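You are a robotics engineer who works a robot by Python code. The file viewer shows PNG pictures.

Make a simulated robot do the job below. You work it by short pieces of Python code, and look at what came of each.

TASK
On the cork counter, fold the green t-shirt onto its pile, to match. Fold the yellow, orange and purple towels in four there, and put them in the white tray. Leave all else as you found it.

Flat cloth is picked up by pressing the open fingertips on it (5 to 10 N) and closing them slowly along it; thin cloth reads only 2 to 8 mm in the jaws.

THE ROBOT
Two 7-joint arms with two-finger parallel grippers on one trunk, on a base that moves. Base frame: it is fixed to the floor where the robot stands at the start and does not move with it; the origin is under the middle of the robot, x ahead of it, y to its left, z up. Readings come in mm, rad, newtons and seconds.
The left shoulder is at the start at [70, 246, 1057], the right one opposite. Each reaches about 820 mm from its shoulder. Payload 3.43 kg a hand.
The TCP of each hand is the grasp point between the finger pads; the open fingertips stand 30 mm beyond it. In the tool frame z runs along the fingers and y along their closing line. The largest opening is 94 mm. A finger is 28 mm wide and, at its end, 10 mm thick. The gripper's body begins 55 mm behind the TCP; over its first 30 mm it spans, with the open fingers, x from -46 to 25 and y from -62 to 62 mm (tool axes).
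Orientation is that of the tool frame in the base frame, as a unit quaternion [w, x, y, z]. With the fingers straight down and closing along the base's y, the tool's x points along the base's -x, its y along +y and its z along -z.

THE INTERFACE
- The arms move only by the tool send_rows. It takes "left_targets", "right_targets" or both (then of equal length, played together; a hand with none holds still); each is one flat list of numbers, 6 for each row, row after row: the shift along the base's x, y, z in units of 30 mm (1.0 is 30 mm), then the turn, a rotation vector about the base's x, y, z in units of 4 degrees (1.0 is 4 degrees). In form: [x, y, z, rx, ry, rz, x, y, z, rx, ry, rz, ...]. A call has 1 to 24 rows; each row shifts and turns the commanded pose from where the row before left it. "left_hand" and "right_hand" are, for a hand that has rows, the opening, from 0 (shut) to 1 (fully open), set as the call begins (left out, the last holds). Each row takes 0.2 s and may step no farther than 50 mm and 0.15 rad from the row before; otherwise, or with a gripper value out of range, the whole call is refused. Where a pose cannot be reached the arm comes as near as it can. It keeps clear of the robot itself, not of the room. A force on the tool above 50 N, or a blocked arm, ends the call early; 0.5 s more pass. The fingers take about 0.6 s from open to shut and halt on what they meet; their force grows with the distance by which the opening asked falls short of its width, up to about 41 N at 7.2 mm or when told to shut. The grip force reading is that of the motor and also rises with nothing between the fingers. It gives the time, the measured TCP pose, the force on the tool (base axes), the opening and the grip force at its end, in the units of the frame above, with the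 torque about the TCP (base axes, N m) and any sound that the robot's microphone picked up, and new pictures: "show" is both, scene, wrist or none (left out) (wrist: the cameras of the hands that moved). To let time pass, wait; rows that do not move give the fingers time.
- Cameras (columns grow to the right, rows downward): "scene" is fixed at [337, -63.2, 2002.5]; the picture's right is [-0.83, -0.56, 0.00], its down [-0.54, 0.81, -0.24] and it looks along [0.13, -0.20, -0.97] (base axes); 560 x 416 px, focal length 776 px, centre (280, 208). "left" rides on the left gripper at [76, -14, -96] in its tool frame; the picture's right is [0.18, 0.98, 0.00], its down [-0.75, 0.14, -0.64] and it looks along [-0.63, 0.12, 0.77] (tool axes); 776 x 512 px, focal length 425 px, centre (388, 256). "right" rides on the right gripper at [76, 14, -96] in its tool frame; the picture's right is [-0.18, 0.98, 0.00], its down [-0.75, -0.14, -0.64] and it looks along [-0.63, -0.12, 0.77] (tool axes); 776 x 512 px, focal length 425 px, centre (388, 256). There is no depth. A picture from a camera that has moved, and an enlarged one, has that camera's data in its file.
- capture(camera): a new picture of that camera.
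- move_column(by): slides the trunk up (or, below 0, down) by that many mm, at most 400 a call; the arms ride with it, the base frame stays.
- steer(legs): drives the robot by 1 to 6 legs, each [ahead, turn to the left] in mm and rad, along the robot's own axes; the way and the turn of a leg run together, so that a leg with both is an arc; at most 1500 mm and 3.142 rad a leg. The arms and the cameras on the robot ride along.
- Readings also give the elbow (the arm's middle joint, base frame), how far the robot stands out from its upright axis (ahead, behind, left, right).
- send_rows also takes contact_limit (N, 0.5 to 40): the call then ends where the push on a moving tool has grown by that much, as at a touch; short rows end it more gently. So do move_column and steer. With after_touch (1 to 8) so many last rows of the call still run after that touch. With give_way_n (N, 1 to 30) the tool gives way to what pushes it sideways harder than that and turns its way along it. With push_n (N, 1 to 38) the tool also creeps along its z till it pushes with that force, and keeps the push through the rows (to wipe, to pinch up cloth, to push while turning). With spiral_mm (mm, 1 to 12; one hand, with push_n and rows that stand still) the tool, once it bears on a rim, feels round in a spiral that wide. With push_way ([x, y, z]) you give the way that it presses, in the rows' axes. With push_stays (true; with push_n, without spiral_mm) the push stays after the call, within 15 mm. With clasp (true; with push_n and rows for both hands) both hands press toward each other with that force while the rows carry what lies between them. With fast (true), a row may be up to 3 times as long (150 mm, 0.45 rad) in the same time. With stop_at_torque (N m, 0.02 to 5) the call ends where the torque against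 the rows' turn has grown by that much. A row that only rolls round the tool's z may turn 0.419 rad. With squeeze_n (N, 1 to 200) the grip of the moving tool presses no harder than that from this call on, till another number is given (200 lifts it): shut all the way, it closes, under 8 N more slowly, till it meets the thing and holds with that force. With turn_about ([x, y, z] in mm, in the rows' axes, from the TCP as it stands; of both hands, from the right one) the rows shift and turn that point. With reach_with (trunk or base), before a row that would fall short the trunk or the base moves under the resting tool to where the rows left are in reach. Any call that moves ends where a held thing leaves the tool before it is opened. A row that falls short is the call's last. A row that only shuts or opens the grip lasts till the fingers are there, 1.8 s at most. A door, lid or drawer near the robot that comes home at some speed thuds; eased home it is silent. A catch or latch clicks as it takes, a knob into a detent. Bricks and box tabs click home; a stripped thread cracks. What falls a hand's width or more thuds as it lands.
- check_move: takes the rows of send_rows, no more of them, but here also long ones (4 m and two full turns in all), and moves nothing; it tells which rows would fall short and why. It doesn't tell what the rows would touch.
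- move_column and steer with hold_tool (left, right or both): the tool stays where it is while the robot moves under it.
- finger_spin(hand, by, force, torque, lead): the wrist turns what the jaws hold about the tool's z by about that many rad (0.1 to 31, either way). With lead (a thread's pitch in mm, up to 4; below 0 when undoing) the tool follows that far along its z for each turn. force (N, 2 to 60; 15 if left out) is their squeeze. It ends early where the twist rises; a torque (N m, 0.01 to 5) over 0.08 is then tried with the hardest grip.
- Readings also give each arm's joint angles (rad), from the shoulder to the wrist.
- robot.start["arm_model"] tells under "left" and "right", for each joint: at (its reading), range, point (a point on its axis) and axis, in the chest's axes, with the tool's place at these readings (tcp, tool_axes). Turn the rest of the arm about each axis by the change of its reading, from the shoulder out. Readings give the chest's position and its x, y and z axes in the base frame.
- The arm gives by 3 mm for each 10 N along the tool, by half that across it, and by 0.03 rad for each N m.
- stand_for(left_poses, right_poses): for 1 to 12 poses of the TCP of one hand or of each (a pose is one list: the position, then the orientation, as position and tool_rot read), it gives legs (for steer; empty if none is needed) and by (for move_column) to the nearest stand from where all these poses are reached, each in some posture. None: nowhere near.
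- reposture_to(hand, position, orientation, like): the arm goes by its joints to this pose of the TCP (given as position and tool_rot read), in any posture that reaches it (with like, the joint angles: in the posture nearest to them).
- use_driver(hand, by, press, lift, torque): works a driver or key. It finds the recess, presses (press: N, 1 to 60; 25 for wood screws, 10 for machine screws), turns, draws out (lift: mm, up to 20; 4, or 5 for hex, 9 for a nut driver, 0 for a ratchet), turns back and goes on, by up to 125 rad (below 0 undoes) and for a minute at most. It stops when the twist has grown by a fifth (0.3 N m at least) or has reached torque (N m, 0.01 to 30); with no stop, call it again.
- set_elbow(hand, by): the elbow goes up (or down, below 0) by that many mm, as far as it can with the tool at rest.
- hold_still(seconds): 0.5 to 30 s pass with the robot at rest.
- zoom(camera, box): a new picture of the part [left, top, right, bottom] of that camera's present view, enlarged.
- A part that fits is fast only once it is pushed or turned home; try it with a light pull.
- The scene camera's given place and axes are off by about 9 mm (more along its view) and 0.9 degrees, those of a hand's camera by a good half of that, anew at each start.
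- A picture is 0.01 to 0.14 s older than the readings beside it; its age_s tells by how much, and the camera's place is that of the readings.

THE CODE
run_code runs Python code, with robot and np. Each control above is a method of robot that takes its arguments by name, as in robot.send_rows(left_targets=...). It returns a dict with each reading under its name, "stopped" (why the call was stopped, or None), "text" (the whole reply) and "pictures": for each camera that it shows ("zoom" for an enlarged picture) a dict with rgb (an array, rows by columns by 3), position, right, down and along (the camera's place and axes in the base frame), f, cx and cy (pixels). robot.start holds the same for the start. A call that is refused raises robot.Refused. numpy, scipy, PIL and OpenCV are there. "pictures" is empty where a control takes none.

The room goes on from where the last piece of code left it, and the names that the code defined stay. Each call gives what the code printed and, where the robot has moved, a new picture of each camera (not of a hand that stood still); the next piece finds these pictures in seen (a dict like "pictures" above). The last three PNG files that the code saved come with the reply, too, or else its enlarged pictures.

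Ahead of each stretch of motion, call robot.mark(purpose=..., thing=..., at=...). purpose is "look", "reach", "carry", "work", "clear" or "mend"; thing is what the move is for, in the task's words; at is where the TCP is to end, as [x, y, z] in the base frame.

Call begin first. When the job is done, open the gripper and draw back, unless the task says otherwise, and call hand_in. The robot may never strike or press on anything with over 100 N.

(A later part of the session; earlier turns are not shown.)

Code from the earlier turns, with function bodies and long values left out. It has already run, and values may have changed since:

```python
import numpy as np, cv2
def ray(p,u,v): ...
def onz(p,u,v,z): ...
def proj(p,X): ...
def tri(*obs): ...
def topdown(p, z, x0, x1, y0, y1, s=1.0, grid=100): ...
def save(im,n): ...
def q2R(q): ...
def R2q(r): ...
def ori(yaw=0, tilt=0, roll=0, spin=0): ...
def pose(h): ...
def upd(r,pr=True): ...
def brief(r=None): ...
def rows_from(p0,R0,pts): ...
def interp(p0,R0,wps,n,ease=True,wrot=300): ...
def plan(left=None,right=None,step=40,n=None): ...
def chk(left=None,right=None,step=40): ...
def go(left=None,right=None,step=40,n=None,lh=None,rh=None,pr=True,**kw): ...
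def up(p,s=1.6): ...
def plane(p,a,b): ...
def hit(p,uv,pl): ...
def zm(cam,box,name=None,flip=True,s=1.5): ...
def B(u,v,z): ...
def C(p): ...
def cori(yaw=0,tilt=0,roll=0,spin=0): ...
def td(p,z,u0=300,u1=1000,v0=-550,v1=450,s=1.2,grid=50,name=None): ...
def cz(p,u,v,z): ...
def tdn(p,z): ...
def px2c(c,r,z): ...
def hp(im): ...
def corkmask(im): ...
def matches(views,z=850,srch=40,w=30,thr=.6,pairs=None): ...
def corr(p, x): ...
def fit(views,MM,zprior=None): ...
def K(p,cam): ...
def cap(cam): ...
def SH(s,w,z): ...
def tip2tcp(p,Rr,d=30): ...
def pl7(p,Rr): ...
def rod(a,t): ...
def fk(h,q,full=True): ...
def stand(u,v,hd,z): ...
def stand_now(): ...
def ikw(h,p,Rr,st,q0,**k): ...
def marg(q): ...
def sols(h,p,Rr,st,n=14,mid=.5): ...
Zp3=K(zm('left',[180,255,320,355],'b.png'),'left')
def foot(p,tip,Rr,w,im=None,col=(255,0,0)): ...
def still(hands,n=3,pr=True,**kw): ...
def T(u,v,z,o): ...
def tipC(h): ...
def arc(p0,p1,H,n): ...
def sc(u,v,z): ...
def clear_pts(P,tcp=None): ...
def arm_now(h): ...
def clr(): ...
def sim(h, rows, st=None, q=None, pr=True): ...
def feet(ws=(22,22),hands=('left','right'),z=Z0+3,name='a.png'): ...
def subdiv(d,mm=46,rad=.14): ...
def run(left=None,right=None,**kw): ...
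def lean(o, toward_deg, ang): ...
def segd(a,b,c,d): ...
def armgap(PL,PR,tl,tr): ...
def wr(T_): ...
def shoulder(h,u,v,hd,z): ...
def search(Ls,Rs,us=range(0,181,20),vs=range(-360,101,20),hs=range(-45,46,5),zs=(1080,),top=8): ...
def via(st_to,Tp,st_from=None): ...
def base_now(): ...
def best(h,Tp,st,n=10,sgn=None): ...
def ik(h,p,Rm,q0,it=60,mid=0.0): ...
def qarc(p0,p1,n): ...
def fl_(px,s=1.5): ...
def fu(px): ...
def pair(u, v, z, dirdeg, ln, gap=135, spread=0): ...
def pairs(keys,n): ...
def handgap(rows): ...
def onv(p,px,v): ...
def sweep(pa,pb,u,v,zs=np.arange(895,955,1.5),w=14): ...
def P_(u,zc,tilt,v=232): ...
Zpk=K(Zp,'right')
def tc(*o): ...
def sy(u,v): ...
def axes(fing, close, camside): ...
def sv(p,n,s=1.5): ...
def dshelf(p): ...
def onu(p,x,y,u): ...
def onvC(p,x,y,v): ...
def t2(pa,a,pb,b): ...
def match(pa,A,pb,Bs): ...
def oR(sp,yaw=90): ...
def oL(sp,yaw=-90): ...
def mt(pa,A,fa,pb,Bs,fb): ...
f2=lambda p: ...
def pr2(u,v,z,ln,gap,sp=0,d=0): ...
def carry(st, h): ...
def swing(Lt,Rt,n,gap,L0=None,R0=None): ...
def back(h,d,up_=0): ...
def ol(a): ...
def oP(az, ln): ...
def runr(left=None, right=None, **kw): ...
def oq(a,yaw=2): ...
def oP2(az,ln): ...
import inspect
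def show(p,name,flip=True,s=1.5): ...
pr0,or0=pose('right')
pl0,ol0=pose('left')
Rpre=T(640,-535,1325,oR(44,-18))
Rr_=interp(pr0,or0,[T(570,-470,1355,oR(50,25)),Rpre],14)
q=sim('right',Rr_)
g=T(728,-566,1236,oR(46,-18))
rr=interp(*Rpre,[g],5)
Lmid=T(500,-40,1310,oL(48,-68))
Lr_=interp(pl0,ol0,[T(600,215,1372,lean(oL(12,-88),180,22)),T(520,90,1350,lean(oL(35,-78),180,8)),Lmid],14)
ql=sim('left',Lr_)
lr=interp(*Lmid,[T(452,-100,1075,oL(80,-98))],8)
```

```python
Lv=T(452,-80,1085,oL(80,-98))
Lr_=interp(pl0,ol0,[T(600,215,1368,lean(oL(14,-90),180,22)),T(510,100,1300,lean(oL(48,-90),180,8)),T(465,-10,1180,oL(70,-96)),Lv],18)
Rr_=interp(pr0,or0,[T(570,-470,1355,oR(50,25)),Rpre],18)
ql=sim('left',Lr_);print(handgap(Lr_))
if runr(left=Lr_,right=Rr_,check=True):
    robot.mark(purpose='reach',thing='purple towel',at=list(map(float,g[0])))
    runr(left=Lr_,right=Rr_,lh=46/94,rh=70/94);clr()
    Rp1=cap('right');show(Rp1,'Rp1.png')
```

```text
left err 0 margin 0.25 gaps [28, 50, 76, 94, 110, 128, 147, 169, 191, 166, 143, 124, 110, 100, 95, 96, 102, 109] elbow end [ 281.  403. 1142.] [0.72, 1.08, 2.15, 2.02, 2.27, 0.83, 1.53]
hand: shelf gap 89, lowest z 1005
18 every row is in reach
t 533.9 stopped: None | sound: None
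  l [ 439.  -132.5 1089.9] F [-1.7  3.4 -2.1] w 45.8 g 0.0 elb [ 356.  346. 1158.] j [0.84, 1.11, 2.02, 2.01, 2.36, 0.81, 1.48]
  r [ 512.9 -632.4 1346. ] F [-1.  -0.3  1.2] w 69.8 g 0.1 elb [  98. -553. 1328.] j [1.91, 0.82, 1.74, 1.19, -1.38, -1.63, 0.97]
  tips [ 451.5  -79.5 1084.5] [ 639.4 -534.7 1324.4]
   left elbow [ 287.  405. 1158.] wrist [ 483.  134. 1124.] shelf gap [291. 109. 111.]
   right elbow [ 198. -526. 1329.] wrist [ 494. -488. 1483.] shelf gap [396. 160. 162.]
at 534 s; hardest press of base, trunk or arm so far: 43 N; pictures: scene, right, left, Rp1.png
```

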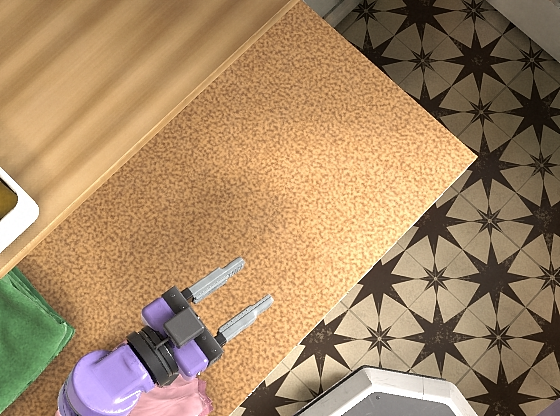

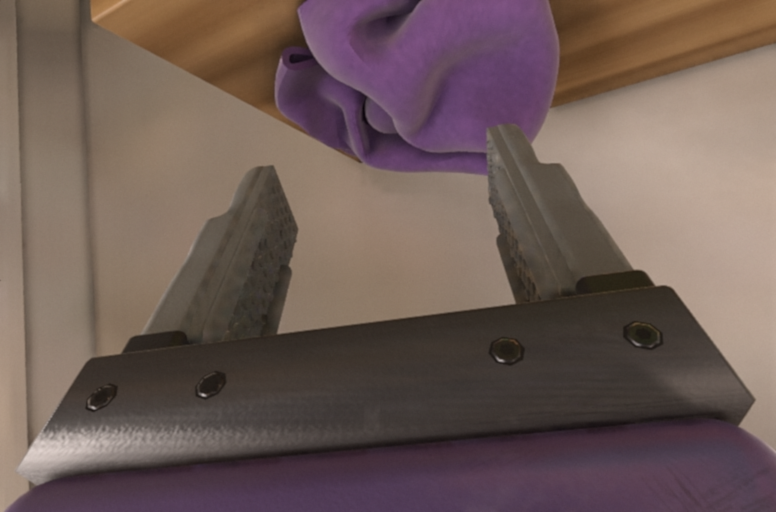

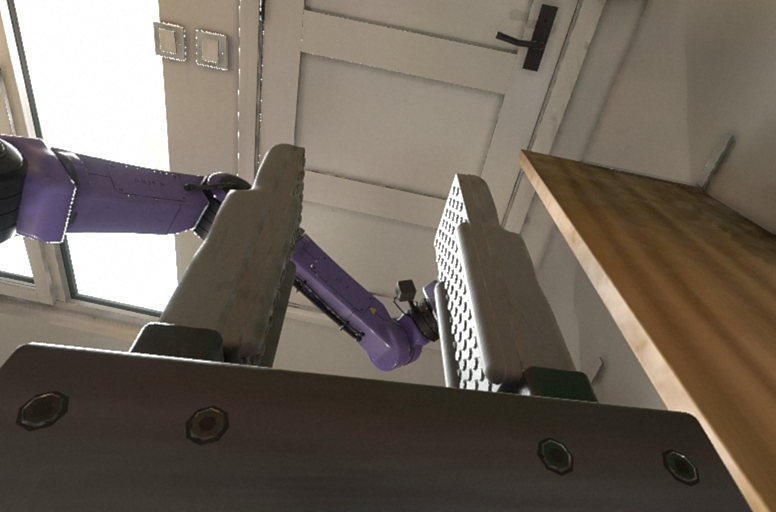

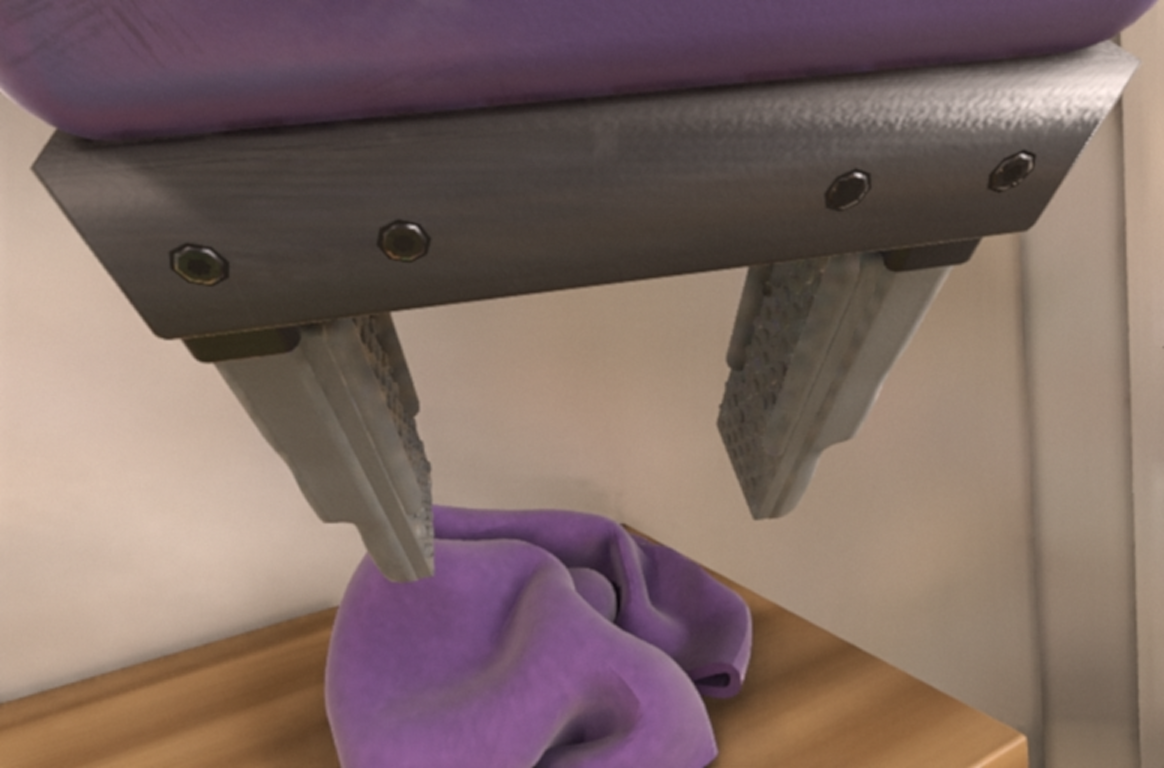

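```python
Zq=K(zm('right',[255,0,575,211],'Zq.png'),'right')
```

```text
at 534 s; hardest press of base, trunk or arm so far: 43 N; pictures: Zq.png
```

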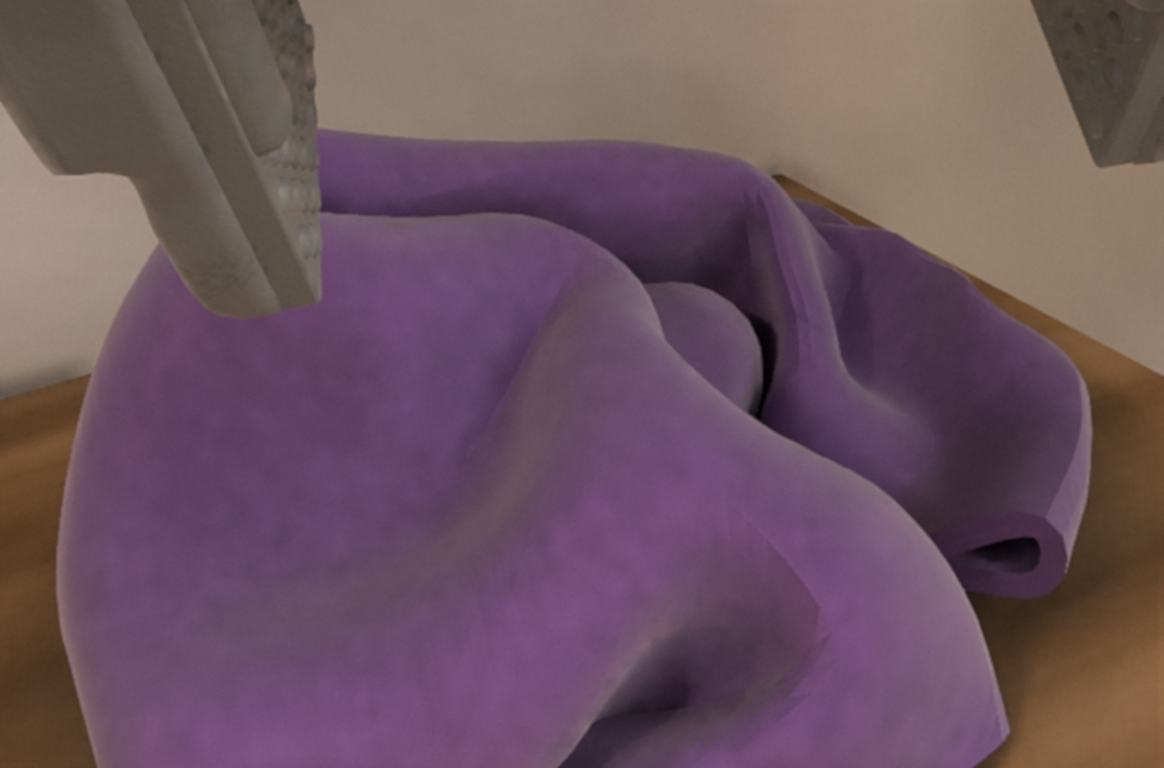

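```python
Zq2=K(zm('right',[265,0,385,79],'Zq2.png'),'right')
print('point',t2(Zq,(1008,732),Zpk,(984,462)))
print('dimple tip',t2(Zq,(822,610),Zp3,(918,472)),t2(Zq,(745,515),Zp3,(875,392)))
print('ridge top',t2(Zq,(590,265),Zp3,(700,232)))
print('back hem',t2(Zq,(755,197),Zp3,(797,195)))
print('loop',t2(Zq,(1040,518),Zpk,(1012,377)))
print('silh',mt(Zq,[(665,340),(760,420),(860,475),(930,535),(975,620),(995,680)],fl_,Zp3,[(715,207),(770,260),(830,310),(900,375),(945,425),(970,480),(976,540)],fl_))
```

```text
point (array([ 682.4, -589.1, 1207.2]), array([0.2, 0.2]))
dimple tip (array([ 684.6, -562.3, 1236.8]), array([1.2, 1.2])) (array([ 695. , -556.7, 1249.1]), array([2.5, 2.5]))
ridge top (array([ 757.3, -560.9, 1262.8]), array([0.2, 0.2]))
back hem (array([ 771.2, -601. , 1262.1]), array([1.4, 1.4]))
loop (array([ 697.3, -608.8, 1226. ]), array([0.2, 0.2]))
silh [([722.0, -560.0, 1262.0], 0.1), ([705.0, -566.0, 1254.0], 0.0), ([700.0, -579.0, 1242.0], 0.0), ([697.0, -588.0, 1231.0], 0.1), ([692.0, -592.0, 1218.0], 0.1), ([685.0, -588.0, 1217.0], 2.8)]
at 534 s; hardest press of base, trunk or arm so far: 43 N; pictures: Zq2.png
```

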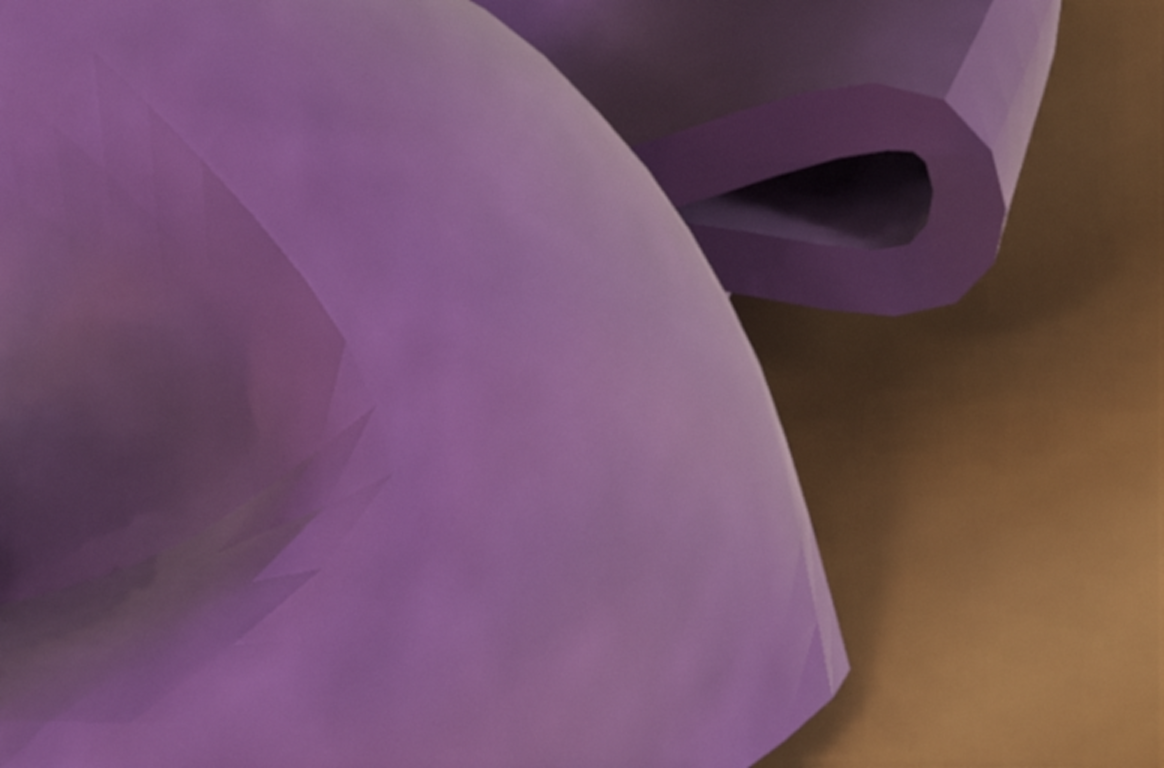

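```python
g=T(714,-566,1238,oR(44,-15))
p,R=pose('right')
rr=interp(p,R,[T(678,-556,1280,oR(44,-16)),g],6)
sim('right',rr);print(handgap(rr))
if runr(right=rr,check=True):
    robot.mark(purpose='reach',thing='purple towel',at=list(map(float,g[0])))
    runr(right=rr,rh=56/94)
    Zq=K(zm('right',[200,0,600,264],'Zq.png'),'right')
```

```text
right err 0 margin 0.76 gaps [162, 168, 153, 133, 112, 101] elbow end [ 247. -489. 1300.] [1.75, 0.63, 1.74, 0.79, -1.48, -1.32, 0.62]
hand: shelf gap 63, lowest z 1246
6 every row is in reach
t 535.6 stopped: None | sound: None
  l [ 439.1 -132.5 1089.9] F [-1.9  4.2 -2.3] w 45.8 g 0.1 elb [ 356.  346. 1159.] j [0.84, 1.11, 2.02, 2.01, 2.36, 0.81, 1.47]
  r [ 580.4 -677.  1259.3] F [-0.8 -1.   1. ] w 55.8 g 0.0 elb [ 154.  -526.  1301.1] j [1.75, 0.63, 1.74, 0.79, -1.48, -1.33, 0.64]
  tips [ 451.6  -79.5 1084.5] [ 714.  -565.5 1237.6]
at 536 s; hardest press of base, trunk or arm so far: 43 N; pictures: scene, right, Zq.png
```

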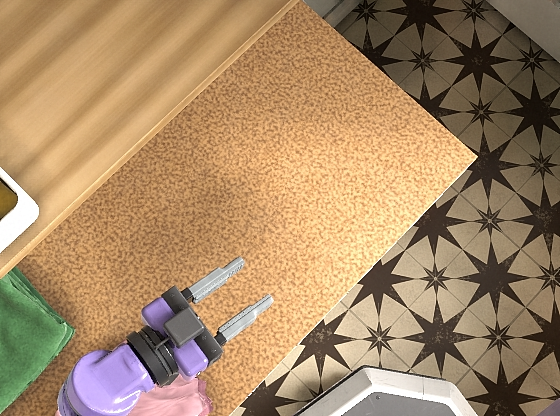

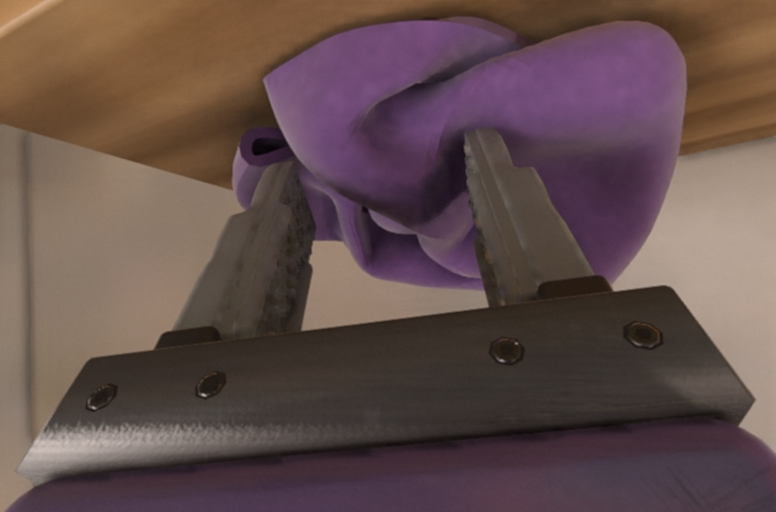

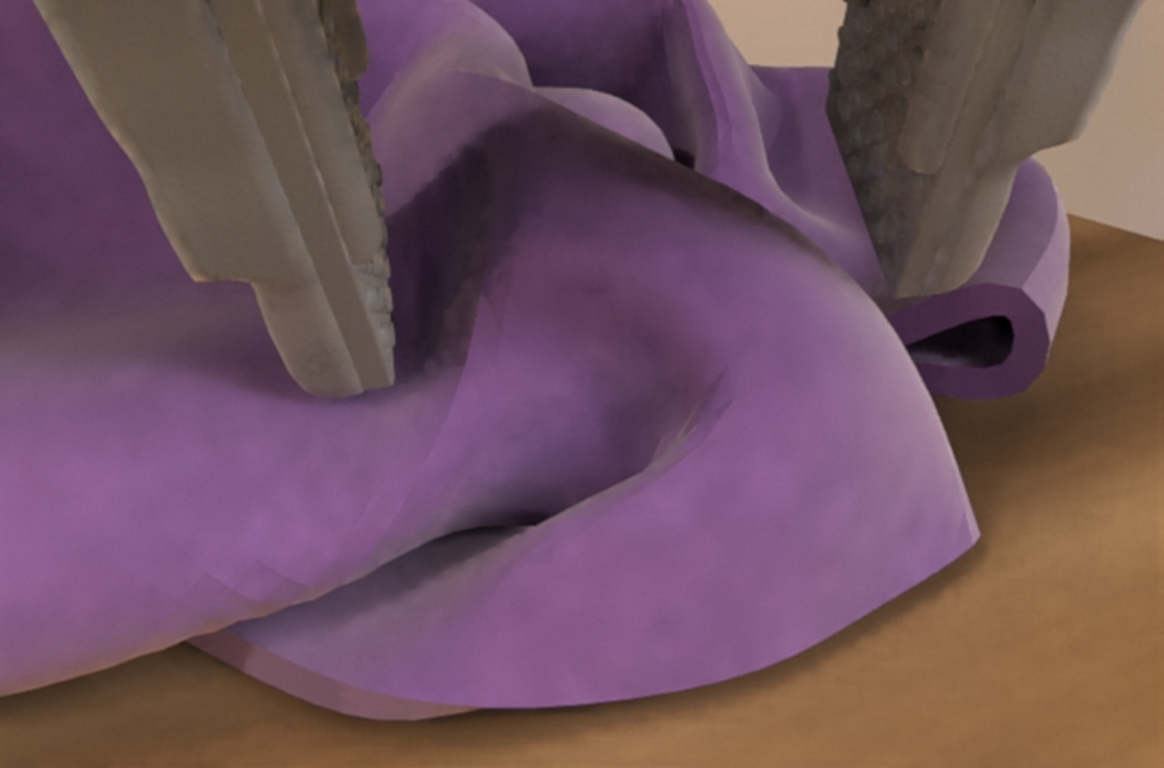

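```python
r=still(['right'],3,right_hand=0,squeeze_n=30)
w0=r['right_opening'] if 'right_opening' in r else None
print([k for k in r.keys() if k.startswith('right')])
Zq=K(zm('right',[200,0,600,264],'Zq.png'),'right')
Rh2=T(460,-320,1450,lean(oR(12,50),180,16))
p,R=pose('right')
wl=[T(700,-556,1300,oR(44,-15)),T(640,-515,1390,oR(42,-8)),T(545,-420,1455,lean(oR(25,20),180,10)),Rh2]
rr=interp(p,R,wl,22);sim('right',rr);print(handgap(rr));runr(right=rr,check=True)
```

```text
t 538.1 stopped: None | sound: None
  l [ 439.2 -132.5 1089.9] F [-2.1  4.3 -2.4] w 45.8 g 0.0 elb [ 356.  346. 1159.] j [0.84, 1.11, 2.02, 2.01, 2.36, 0.81, 1.47]
  r [ 581.  -676.8 1259.9] F [-0.7 -0.6  1.1] w 7.0 g 23.4 elb [ 155. -525. 1302.] j [1.75, 0.62, 1.74, 0.79, -1.48, -1.33, 0.64]
['right_position', 'right_tool_rot', 'right_contact_force', 'right_mean force', 'right_ft_torque', 'right_width', 'right_gripper_force', 'right_joint angles', 'right_elbow', "right joints allow a turn about the tool's z of"]
right err 0 margin 0.4 gaps [114, 137, 153, 140, 129, 120, 114, 111, 113, 114, 116, 120, 124, 130, 137, 145, 153, 161, 169, 177, 185, 190] elbow end [ 183. -493. 1408.] [2.24, 0.69, 1.85, 1.34, -0.3, -2.46, 0.71]
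hand: shelf gap 73, lowest z 1259
22 every row is in reach
at 538 s; hardest press of base, trunk or arm so far: 43 N; pictures: scene, right, Zq.png
```

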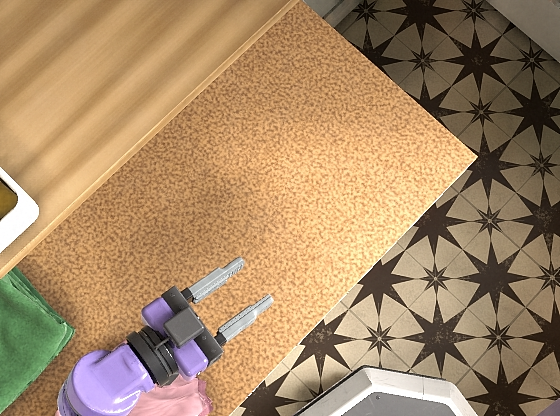

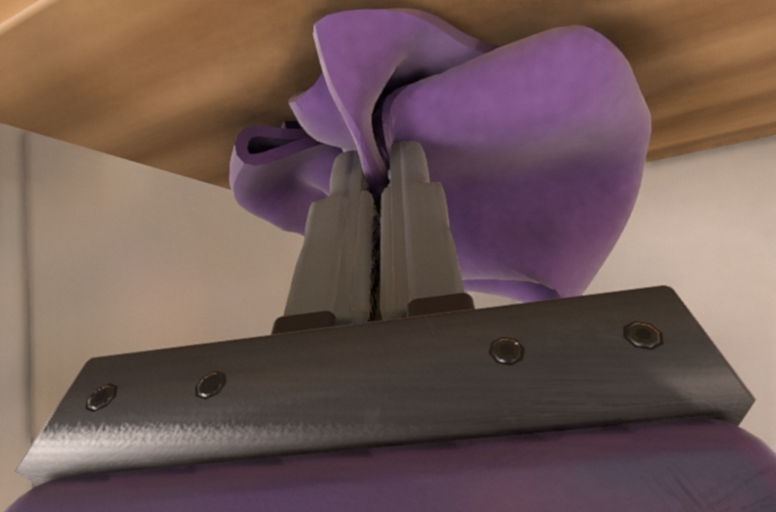

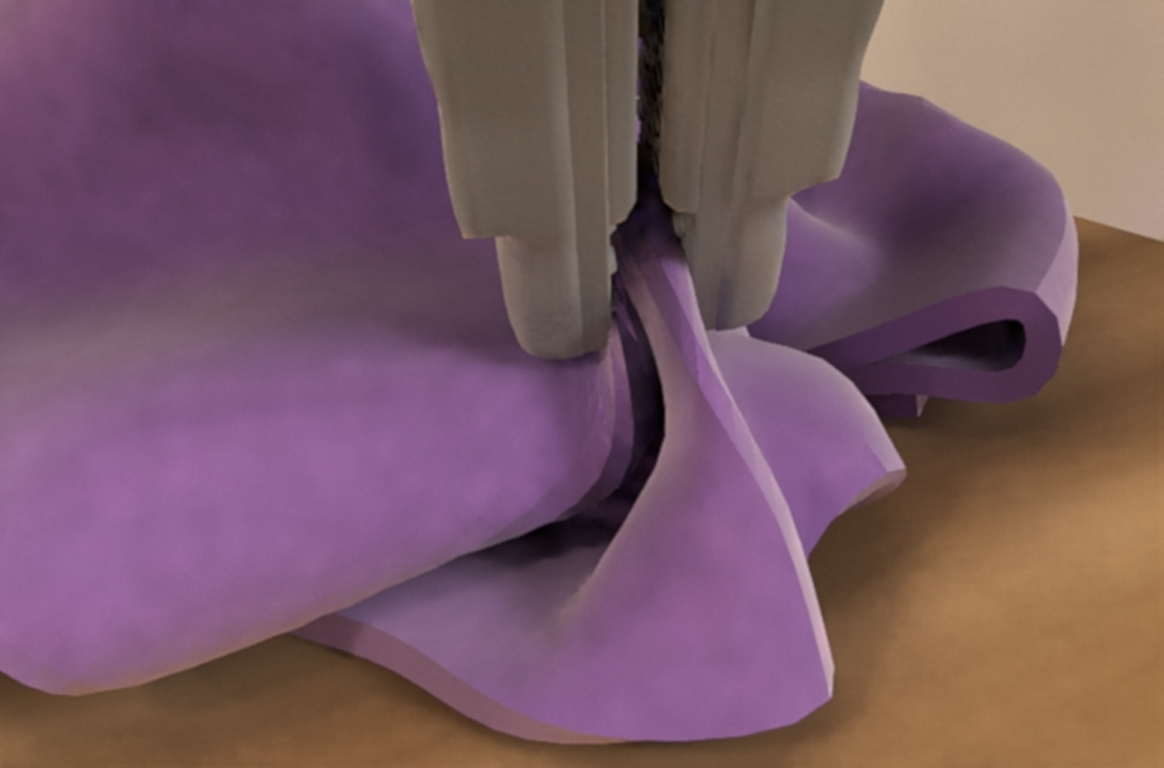

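```python
Rh2=T(460,-315,1425,lean(oR(12,50),180,16))
wl=[T(700,-556,1310,oR(44,-15)),T(640,-515,1400,oR(42,-8)),T(545,-420,1445,lean(oR(25,20),180,10)),Rh2]
rr=interp(p,R,wl,22);sim('right',rr)
if runr(right=rr,check=True):
    robot.mark(purpose='carry',thing='purple towel',at=list(map(float,Rh2[0])))
    runr(right=rr);clr()
    upd(robot.hold_still(seconds=2.5))
    Lh=cap('left');show(Lh,'Lh.png');Sh=cap('scene')
```

```text
right err 0 margin 0.47 gaps [114, 138, 151, 135, 124, 115, 109, 106, 107, 111, 115, 120, 125, 132, 139, 148, 156, 165, 174, 182, 191, 196] elbow end [ 182. -504. 1394.] [2.19, 0.74, 1.87, 1.45, -0.36, -2.39, 0.71]
22 every row is in reach
t 543.1 stopped: None | sound: None
  l [ 439.2 -132.7 1089.8] F [-2.1  4.4 -2.2] w 45.8 g 0.0 elb [ 356.  346. 1159.] j [0.84, 1.11, 2.02, 2.01, 2.36, 0.81, 1.47]
  r [ 382.  -396.9 1450.8] F [-0.5 -0.9  1. ] w 6.9 g 23.4 elb [  88. -530. 1392.] j [2.17, 0.74, 1.88, 1.46, -0.37, -2.39, 0.71]
  tips [ 451.8  -79.6 1084.4] [ 459.9 -315.8 1423.7]
   left elbow [ 287.  405. 1159.] wrist [ 483.  135. 1124.] shelf gap [291. 108. 110.]
   right elbow [ 183. -505. 1391.] wrist [ 372. -351. 1622.] shelf gap [430. 207. 197.]
t 545.6 stopped: None | sound: None
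  l [ 439.3 -132.5 1089.8] F [-1.9  4.1 -2.3] w 45.8 g 0.1 elb [ 356.  346. 1159.] j [0.84, 1.11, 2.02, 2.01, 2.36, 0.81, 1.47]
  r [ 382.2 -396.6 1450.7] F [-0.6 -1.1  1. ] w 6.9 g 23.3 elb [  88. -530. 1392.] j [2.17, 0.74, 1.88, 1.46, -0.37, -2.39, 0.71]
at 546 s; hardest press of base, trunk or arm so far: 43 N; pictures: scene, right, Lh.png
```

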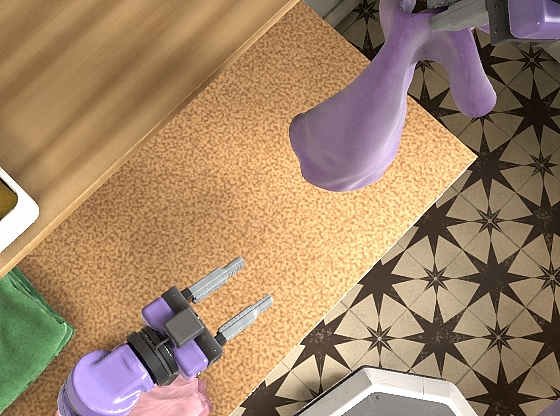

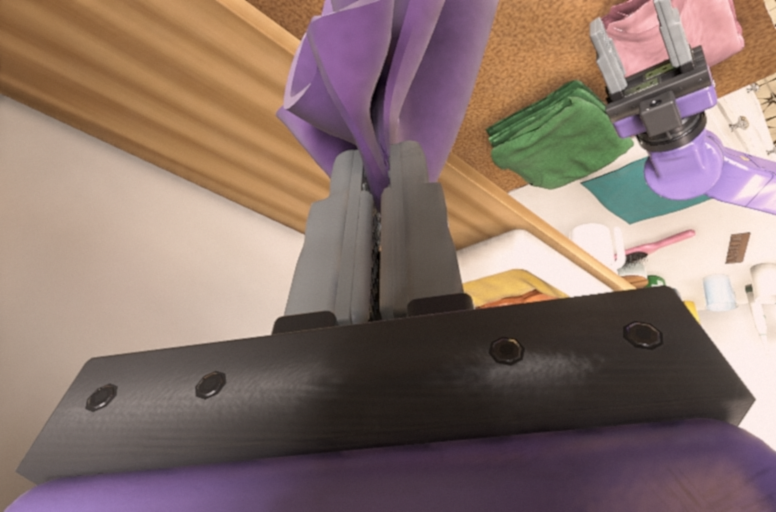

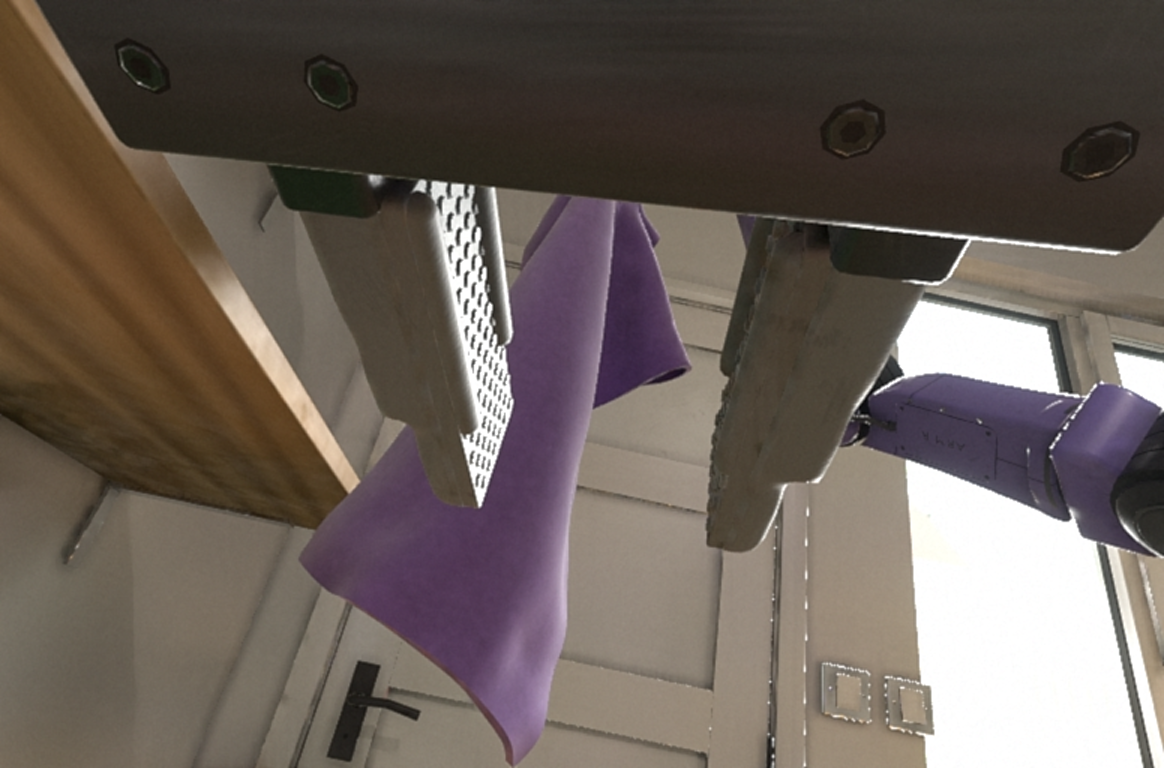

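```python
import time
Za=K(zm('left',[330,0,630,198],'Za.png'),'left')
Zs=K(zm('scene',[250,60,450,208],'Zs.png',flip=False,s=2),'scene')
print(C(Za['position']).round(),C(Zs['position']).round())
```

```text
[ 460.   53. 1033.] [ 339.   -0. 2012.]
at 551 s; hardest press of base, trunk or arm so far: 43 N; pictures: Za.png, Zs.png
```

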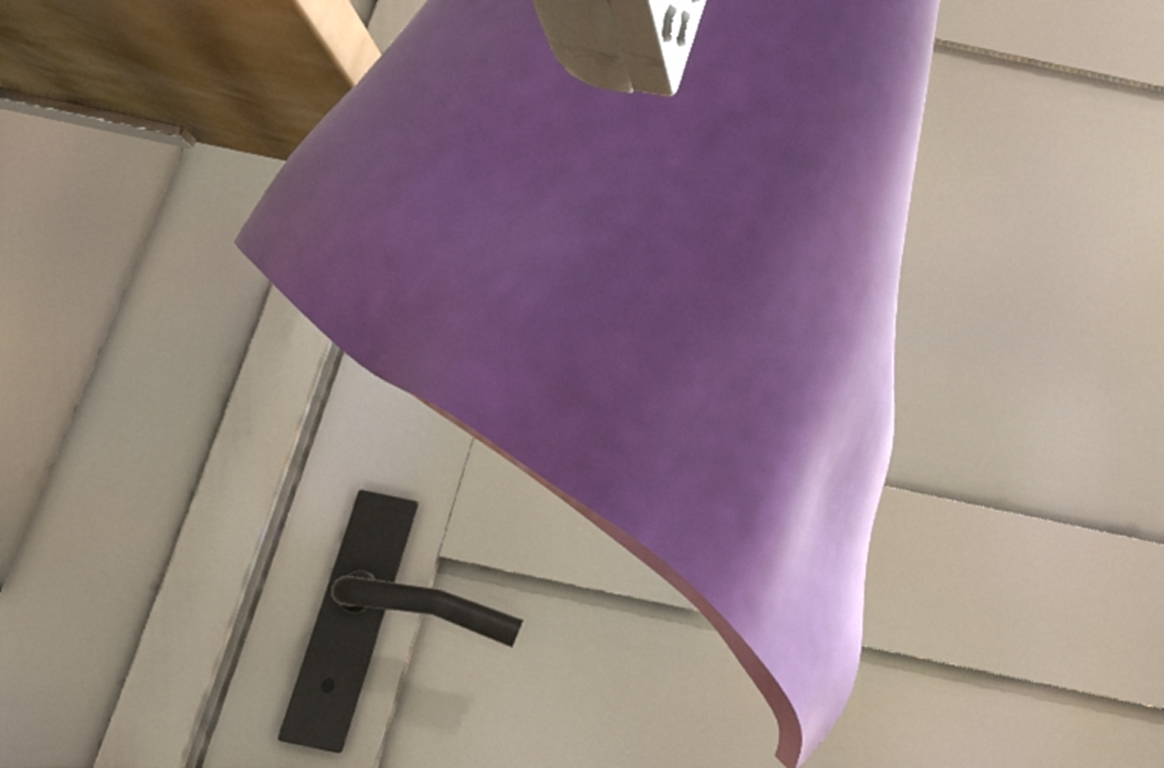

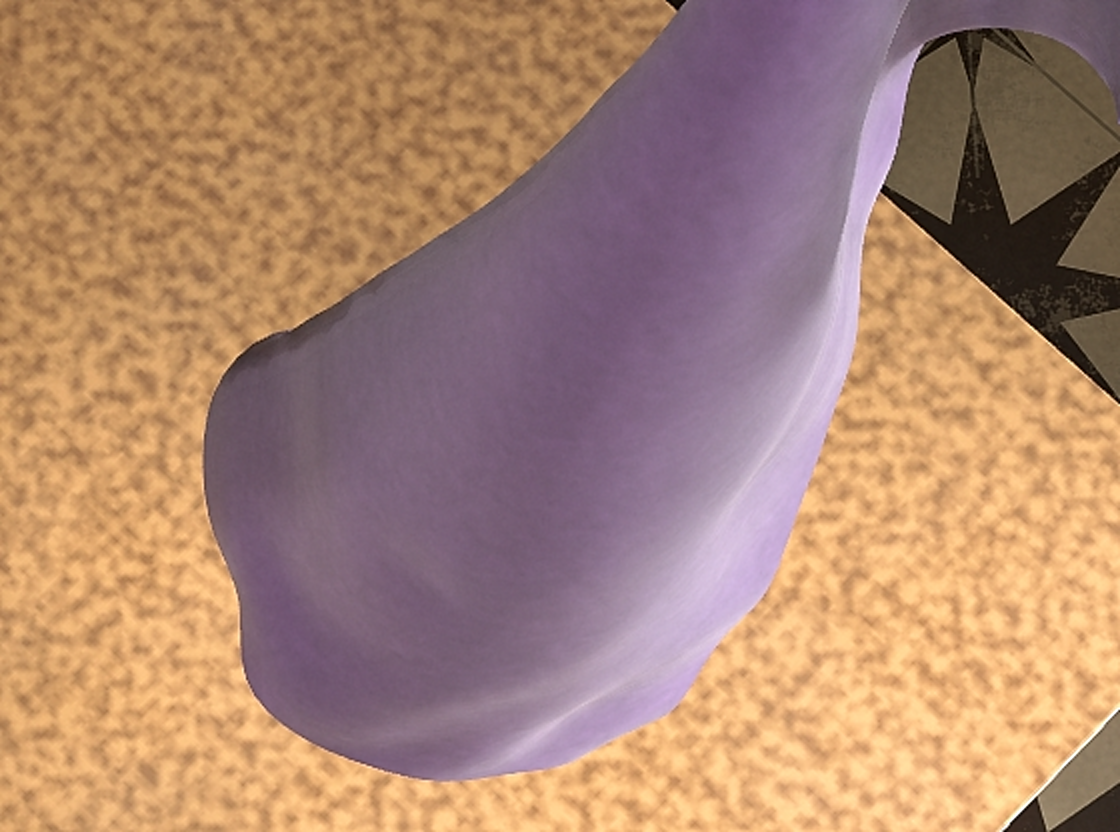

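```python
outl=[(290,333),(230,365),(206,440),(212,520),(240,600),(246,675),(290,730),(360,765),(440,780),(550,767),(620,735),(680,705),(715,650),(760,595),(800,510),(850,370)]
print(mt(Za,[(237,242),(300,310),(375,375),(470,435),(570,500),(660,560),(730,630),(790,700),(800,765)],fl_,Zs,outl[:12],f2))
print(mt(Za,[(850,690),(863,600),(892,440),(900,280)],fl_,Zs,outl[9:],f2))
print(mt(Za,[(800,765)],fl_,Zs,outl[11:],f2))
# epipolar curves of the hem points in the scene zoom
im=cv2.resize(Zs['rgb'],None,fx=2,fy=2)
for px in [(237,242),(470,435),(660,560),(790,700),(790,768),(863,600),(892,440)]:
    pts=[proj(Zs,B(*onvC(Za,*fl_(px),v)))*2 for v in (-200,-250,-300,-350,-400)]
    cv2.polylines(im,[np.round(pts).astype(np.int32)],False,(0,255,0),1)
    for a in pts: cv2.circle(im,tuple(np.round(a).astype(int)),3,(255,0,0),-1)
    print(px,[onvC(Za,*fl_(px),v).round() for v in (-250,-300,-350)])
save(im,'epi.png')
```

```text
[([560.0, -252.0, 1079.0], 0.9), ([539.0, -226.0, 1067.0], 0.1), ([523.0, -219.0, 1060.0], 0.0), ([505.0, -207.0, 1054.0], 0.1), ([488.0, -209.0, 1048.0], 0.1), ([474.0, -217.0, 1043.0], 0.1), ([462.0, -228.0, 1036.0], 0.2), ([451.0, -245.0, 1029.0], 0.0), ([447.0, -259.0, 1020.0], 0.0)]
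[([440.0, -270.0, 1032.0], 0.0), ([441.0, -258.0, 1045.0], 0.0), ([443.0, -243.0, 1069.0], 0.0), ([443.0, -312.0, 1109.0], 0.1)]
[([444.0, -318.0, 1017.0], 0.1)]
(237, 242) [array([ 561., -250., 1079.]), array([ 577., -300., 1087.]), array([ 594., -350., 1094.])]
(470, 435) [array([ 512., -250., 1057.]), array([ 520., -300., 1061.]), array([ 529., -350., 1064.])]
(660, 560) [array([ 476., -250., 1044.]), array([ 479., -300., 1046.]), array([ 481., -350., 1048.])]
(790, 700) [array([ 450., -250., 1029.]), array([ 449., -300., 1028.]), array([ 447., -350., 1027.])]
(790, 768) [array([ 448., -250., 1019.]), array([ 446., -300., 1017.]), array([ 444., -350., 1015.])]
(863, 600) [array([ 442., -250., 1045.]), array([ 439., -300., 1047.]), array([ 436., -350., 1048.])]
(892, 440) [array([ 442., -250., 1070.]), array([ 439., -300., 1076.]), array([ 436., -350., 1082.])]
at 551 s; hardest press of base, trunk or arm so far: 43 N; pictures: epi.png
```

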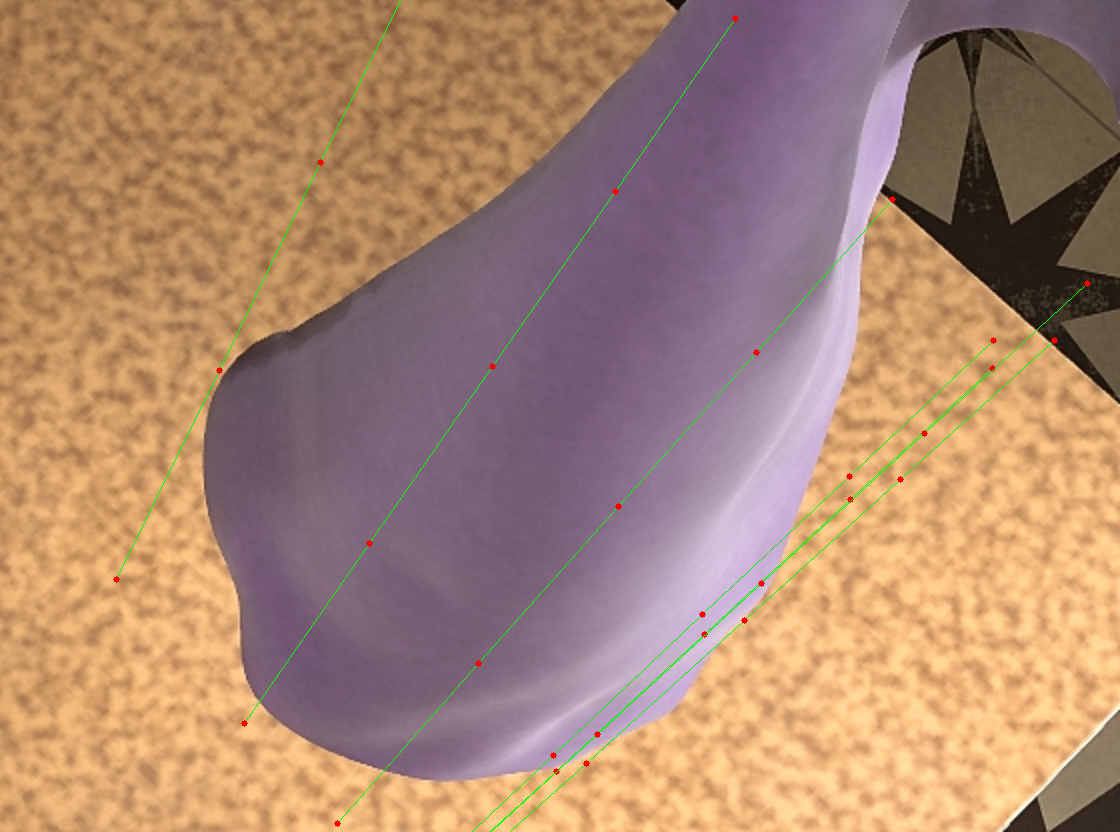

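```python
def oH(yaw,ln=28,sp=10): return lean(lean(cori(yaw),-90,sp),180,ln)
p,R=pose('right')
wl=[T(456,-290,1450,oH(105,24)),T(451,-265,1472,oH(160,28)),T(446,-240,1490,oH(215,32))]
rr=interp(p,R,wl,24);sim('right',rr);print(handgap(rr));runr(right=rr,check=True)
```

```text
right err 0 margin 0.25 gaps [196, 196, 195, 195, 195, 195, 194, 194, 195, 197, 199, 200, 202, 204, 205, 207, 208, 210, 212, 214, 216, 217, 219, 220] elbow end [ 224. -453. 1408.] [2.13, 0.49, 2.18, 1.39, -0.4, -2.61, -1.87]
hand: shelf gap 138, lowest z 1478
24 every row is in reach
at 554 s; hardest press of base, trunk or arm so far: 43 N; pictures: scene
```

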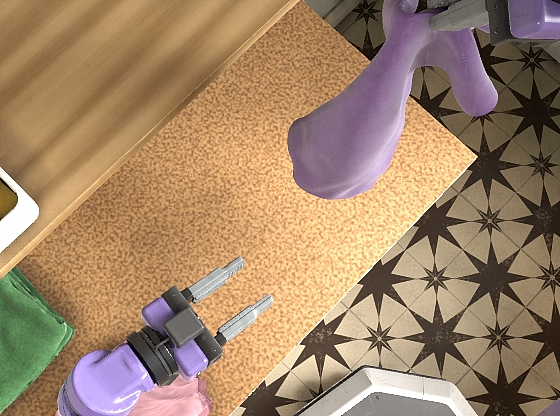

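```python
wl=[T(456,-292,1450,oH(105,26)),T(451,-270,1470,oH(160,32)),T(446,-250,1487,oH(215,36))]
rr=interp(p,R,wl,24);sim('right',rr)
robot.mark(purpose='work',thing='purple towel',at=list(map(float,wl[-1][0])))
runr(right=rr);clr()
upd(robot.hold_still(seconds=4),False);time.sleep(3)
Lh=cap('left');show(Lh,'Lh.png');Sh=cap('scene')
```

```text
right err 0 margin 0.25 gaps [196, 197, 197, 198, 198, 199, 199, 199, 201, 204, 206, 208, 211, 213, 215, 217, 219, 221, 223, 224, 226, 228, 229, 230] elbow end [ 228. -464. 1391.] [2.06, 0.52, 2.27, 1.48, -0.48, -2.61, -1.87]
t 559.9 stopped: None | sound: None
  l [ 439.4 -132.6 1089.8] F [-2.2  4.  -1.9] w 45.8 g 0.0 elb [ 356.  346. 1158.] j [0.84, 1.11, 2.02, 2.01, 2.36, 0.81, 1.48]
  r [ 374.2 -329.  1511.5] F [-0.4 -1.   1.3] w 6.8 g 22.7 elb [ 111. -504. 1410.] j [2.19, 0.6, 2.07, 1.48, -0.52, -2.38, -2.06]
  tips [ 452.   -79.5 1084.4] [ 445.3 -250.2 1487.6]
   left elbow [ 287.  406. 1158.] wrist [ 483.  135. 1124.] shelf gap [291. 108. 110.]
   right elbow [ 201. -475. 1410.] wrist [ 317. -287. 1663.] shelf gap [421. 261. 232.]
at 567 s; hardest press of base, trunk or arm so far: 43 N; pictures: scene, right, Lh.png
```

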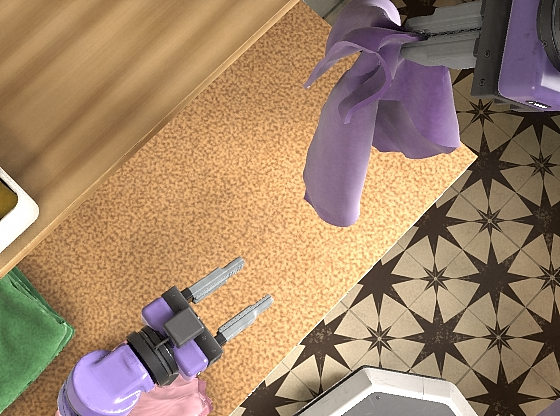

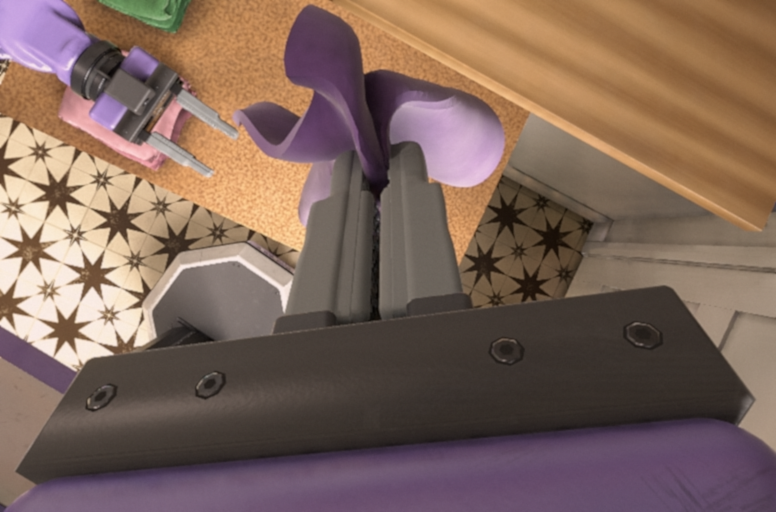

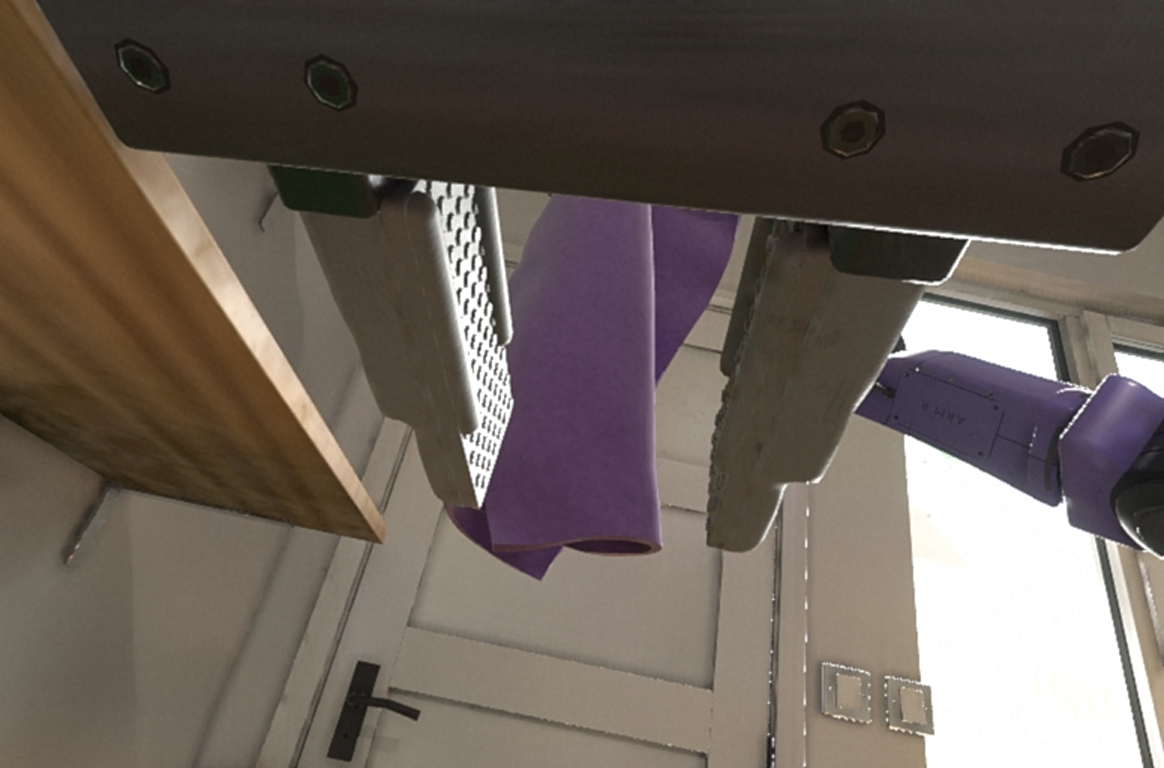

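```python
Za=K(zm('left',[290,90,510,235],'Za.png'),'left')
Zs=K(zm('scene',[260,60,490,240],'Zs.png',flip=False,s=2),'scene')
Zr=K(zm('right',[200,0,540,230],'Zr.png',flip=False),'right')
```

```text
at 567 s; hardest press of base, trunk or arm so far: 43 N; pictures: Za.png, Zs.png, Zr.png
```

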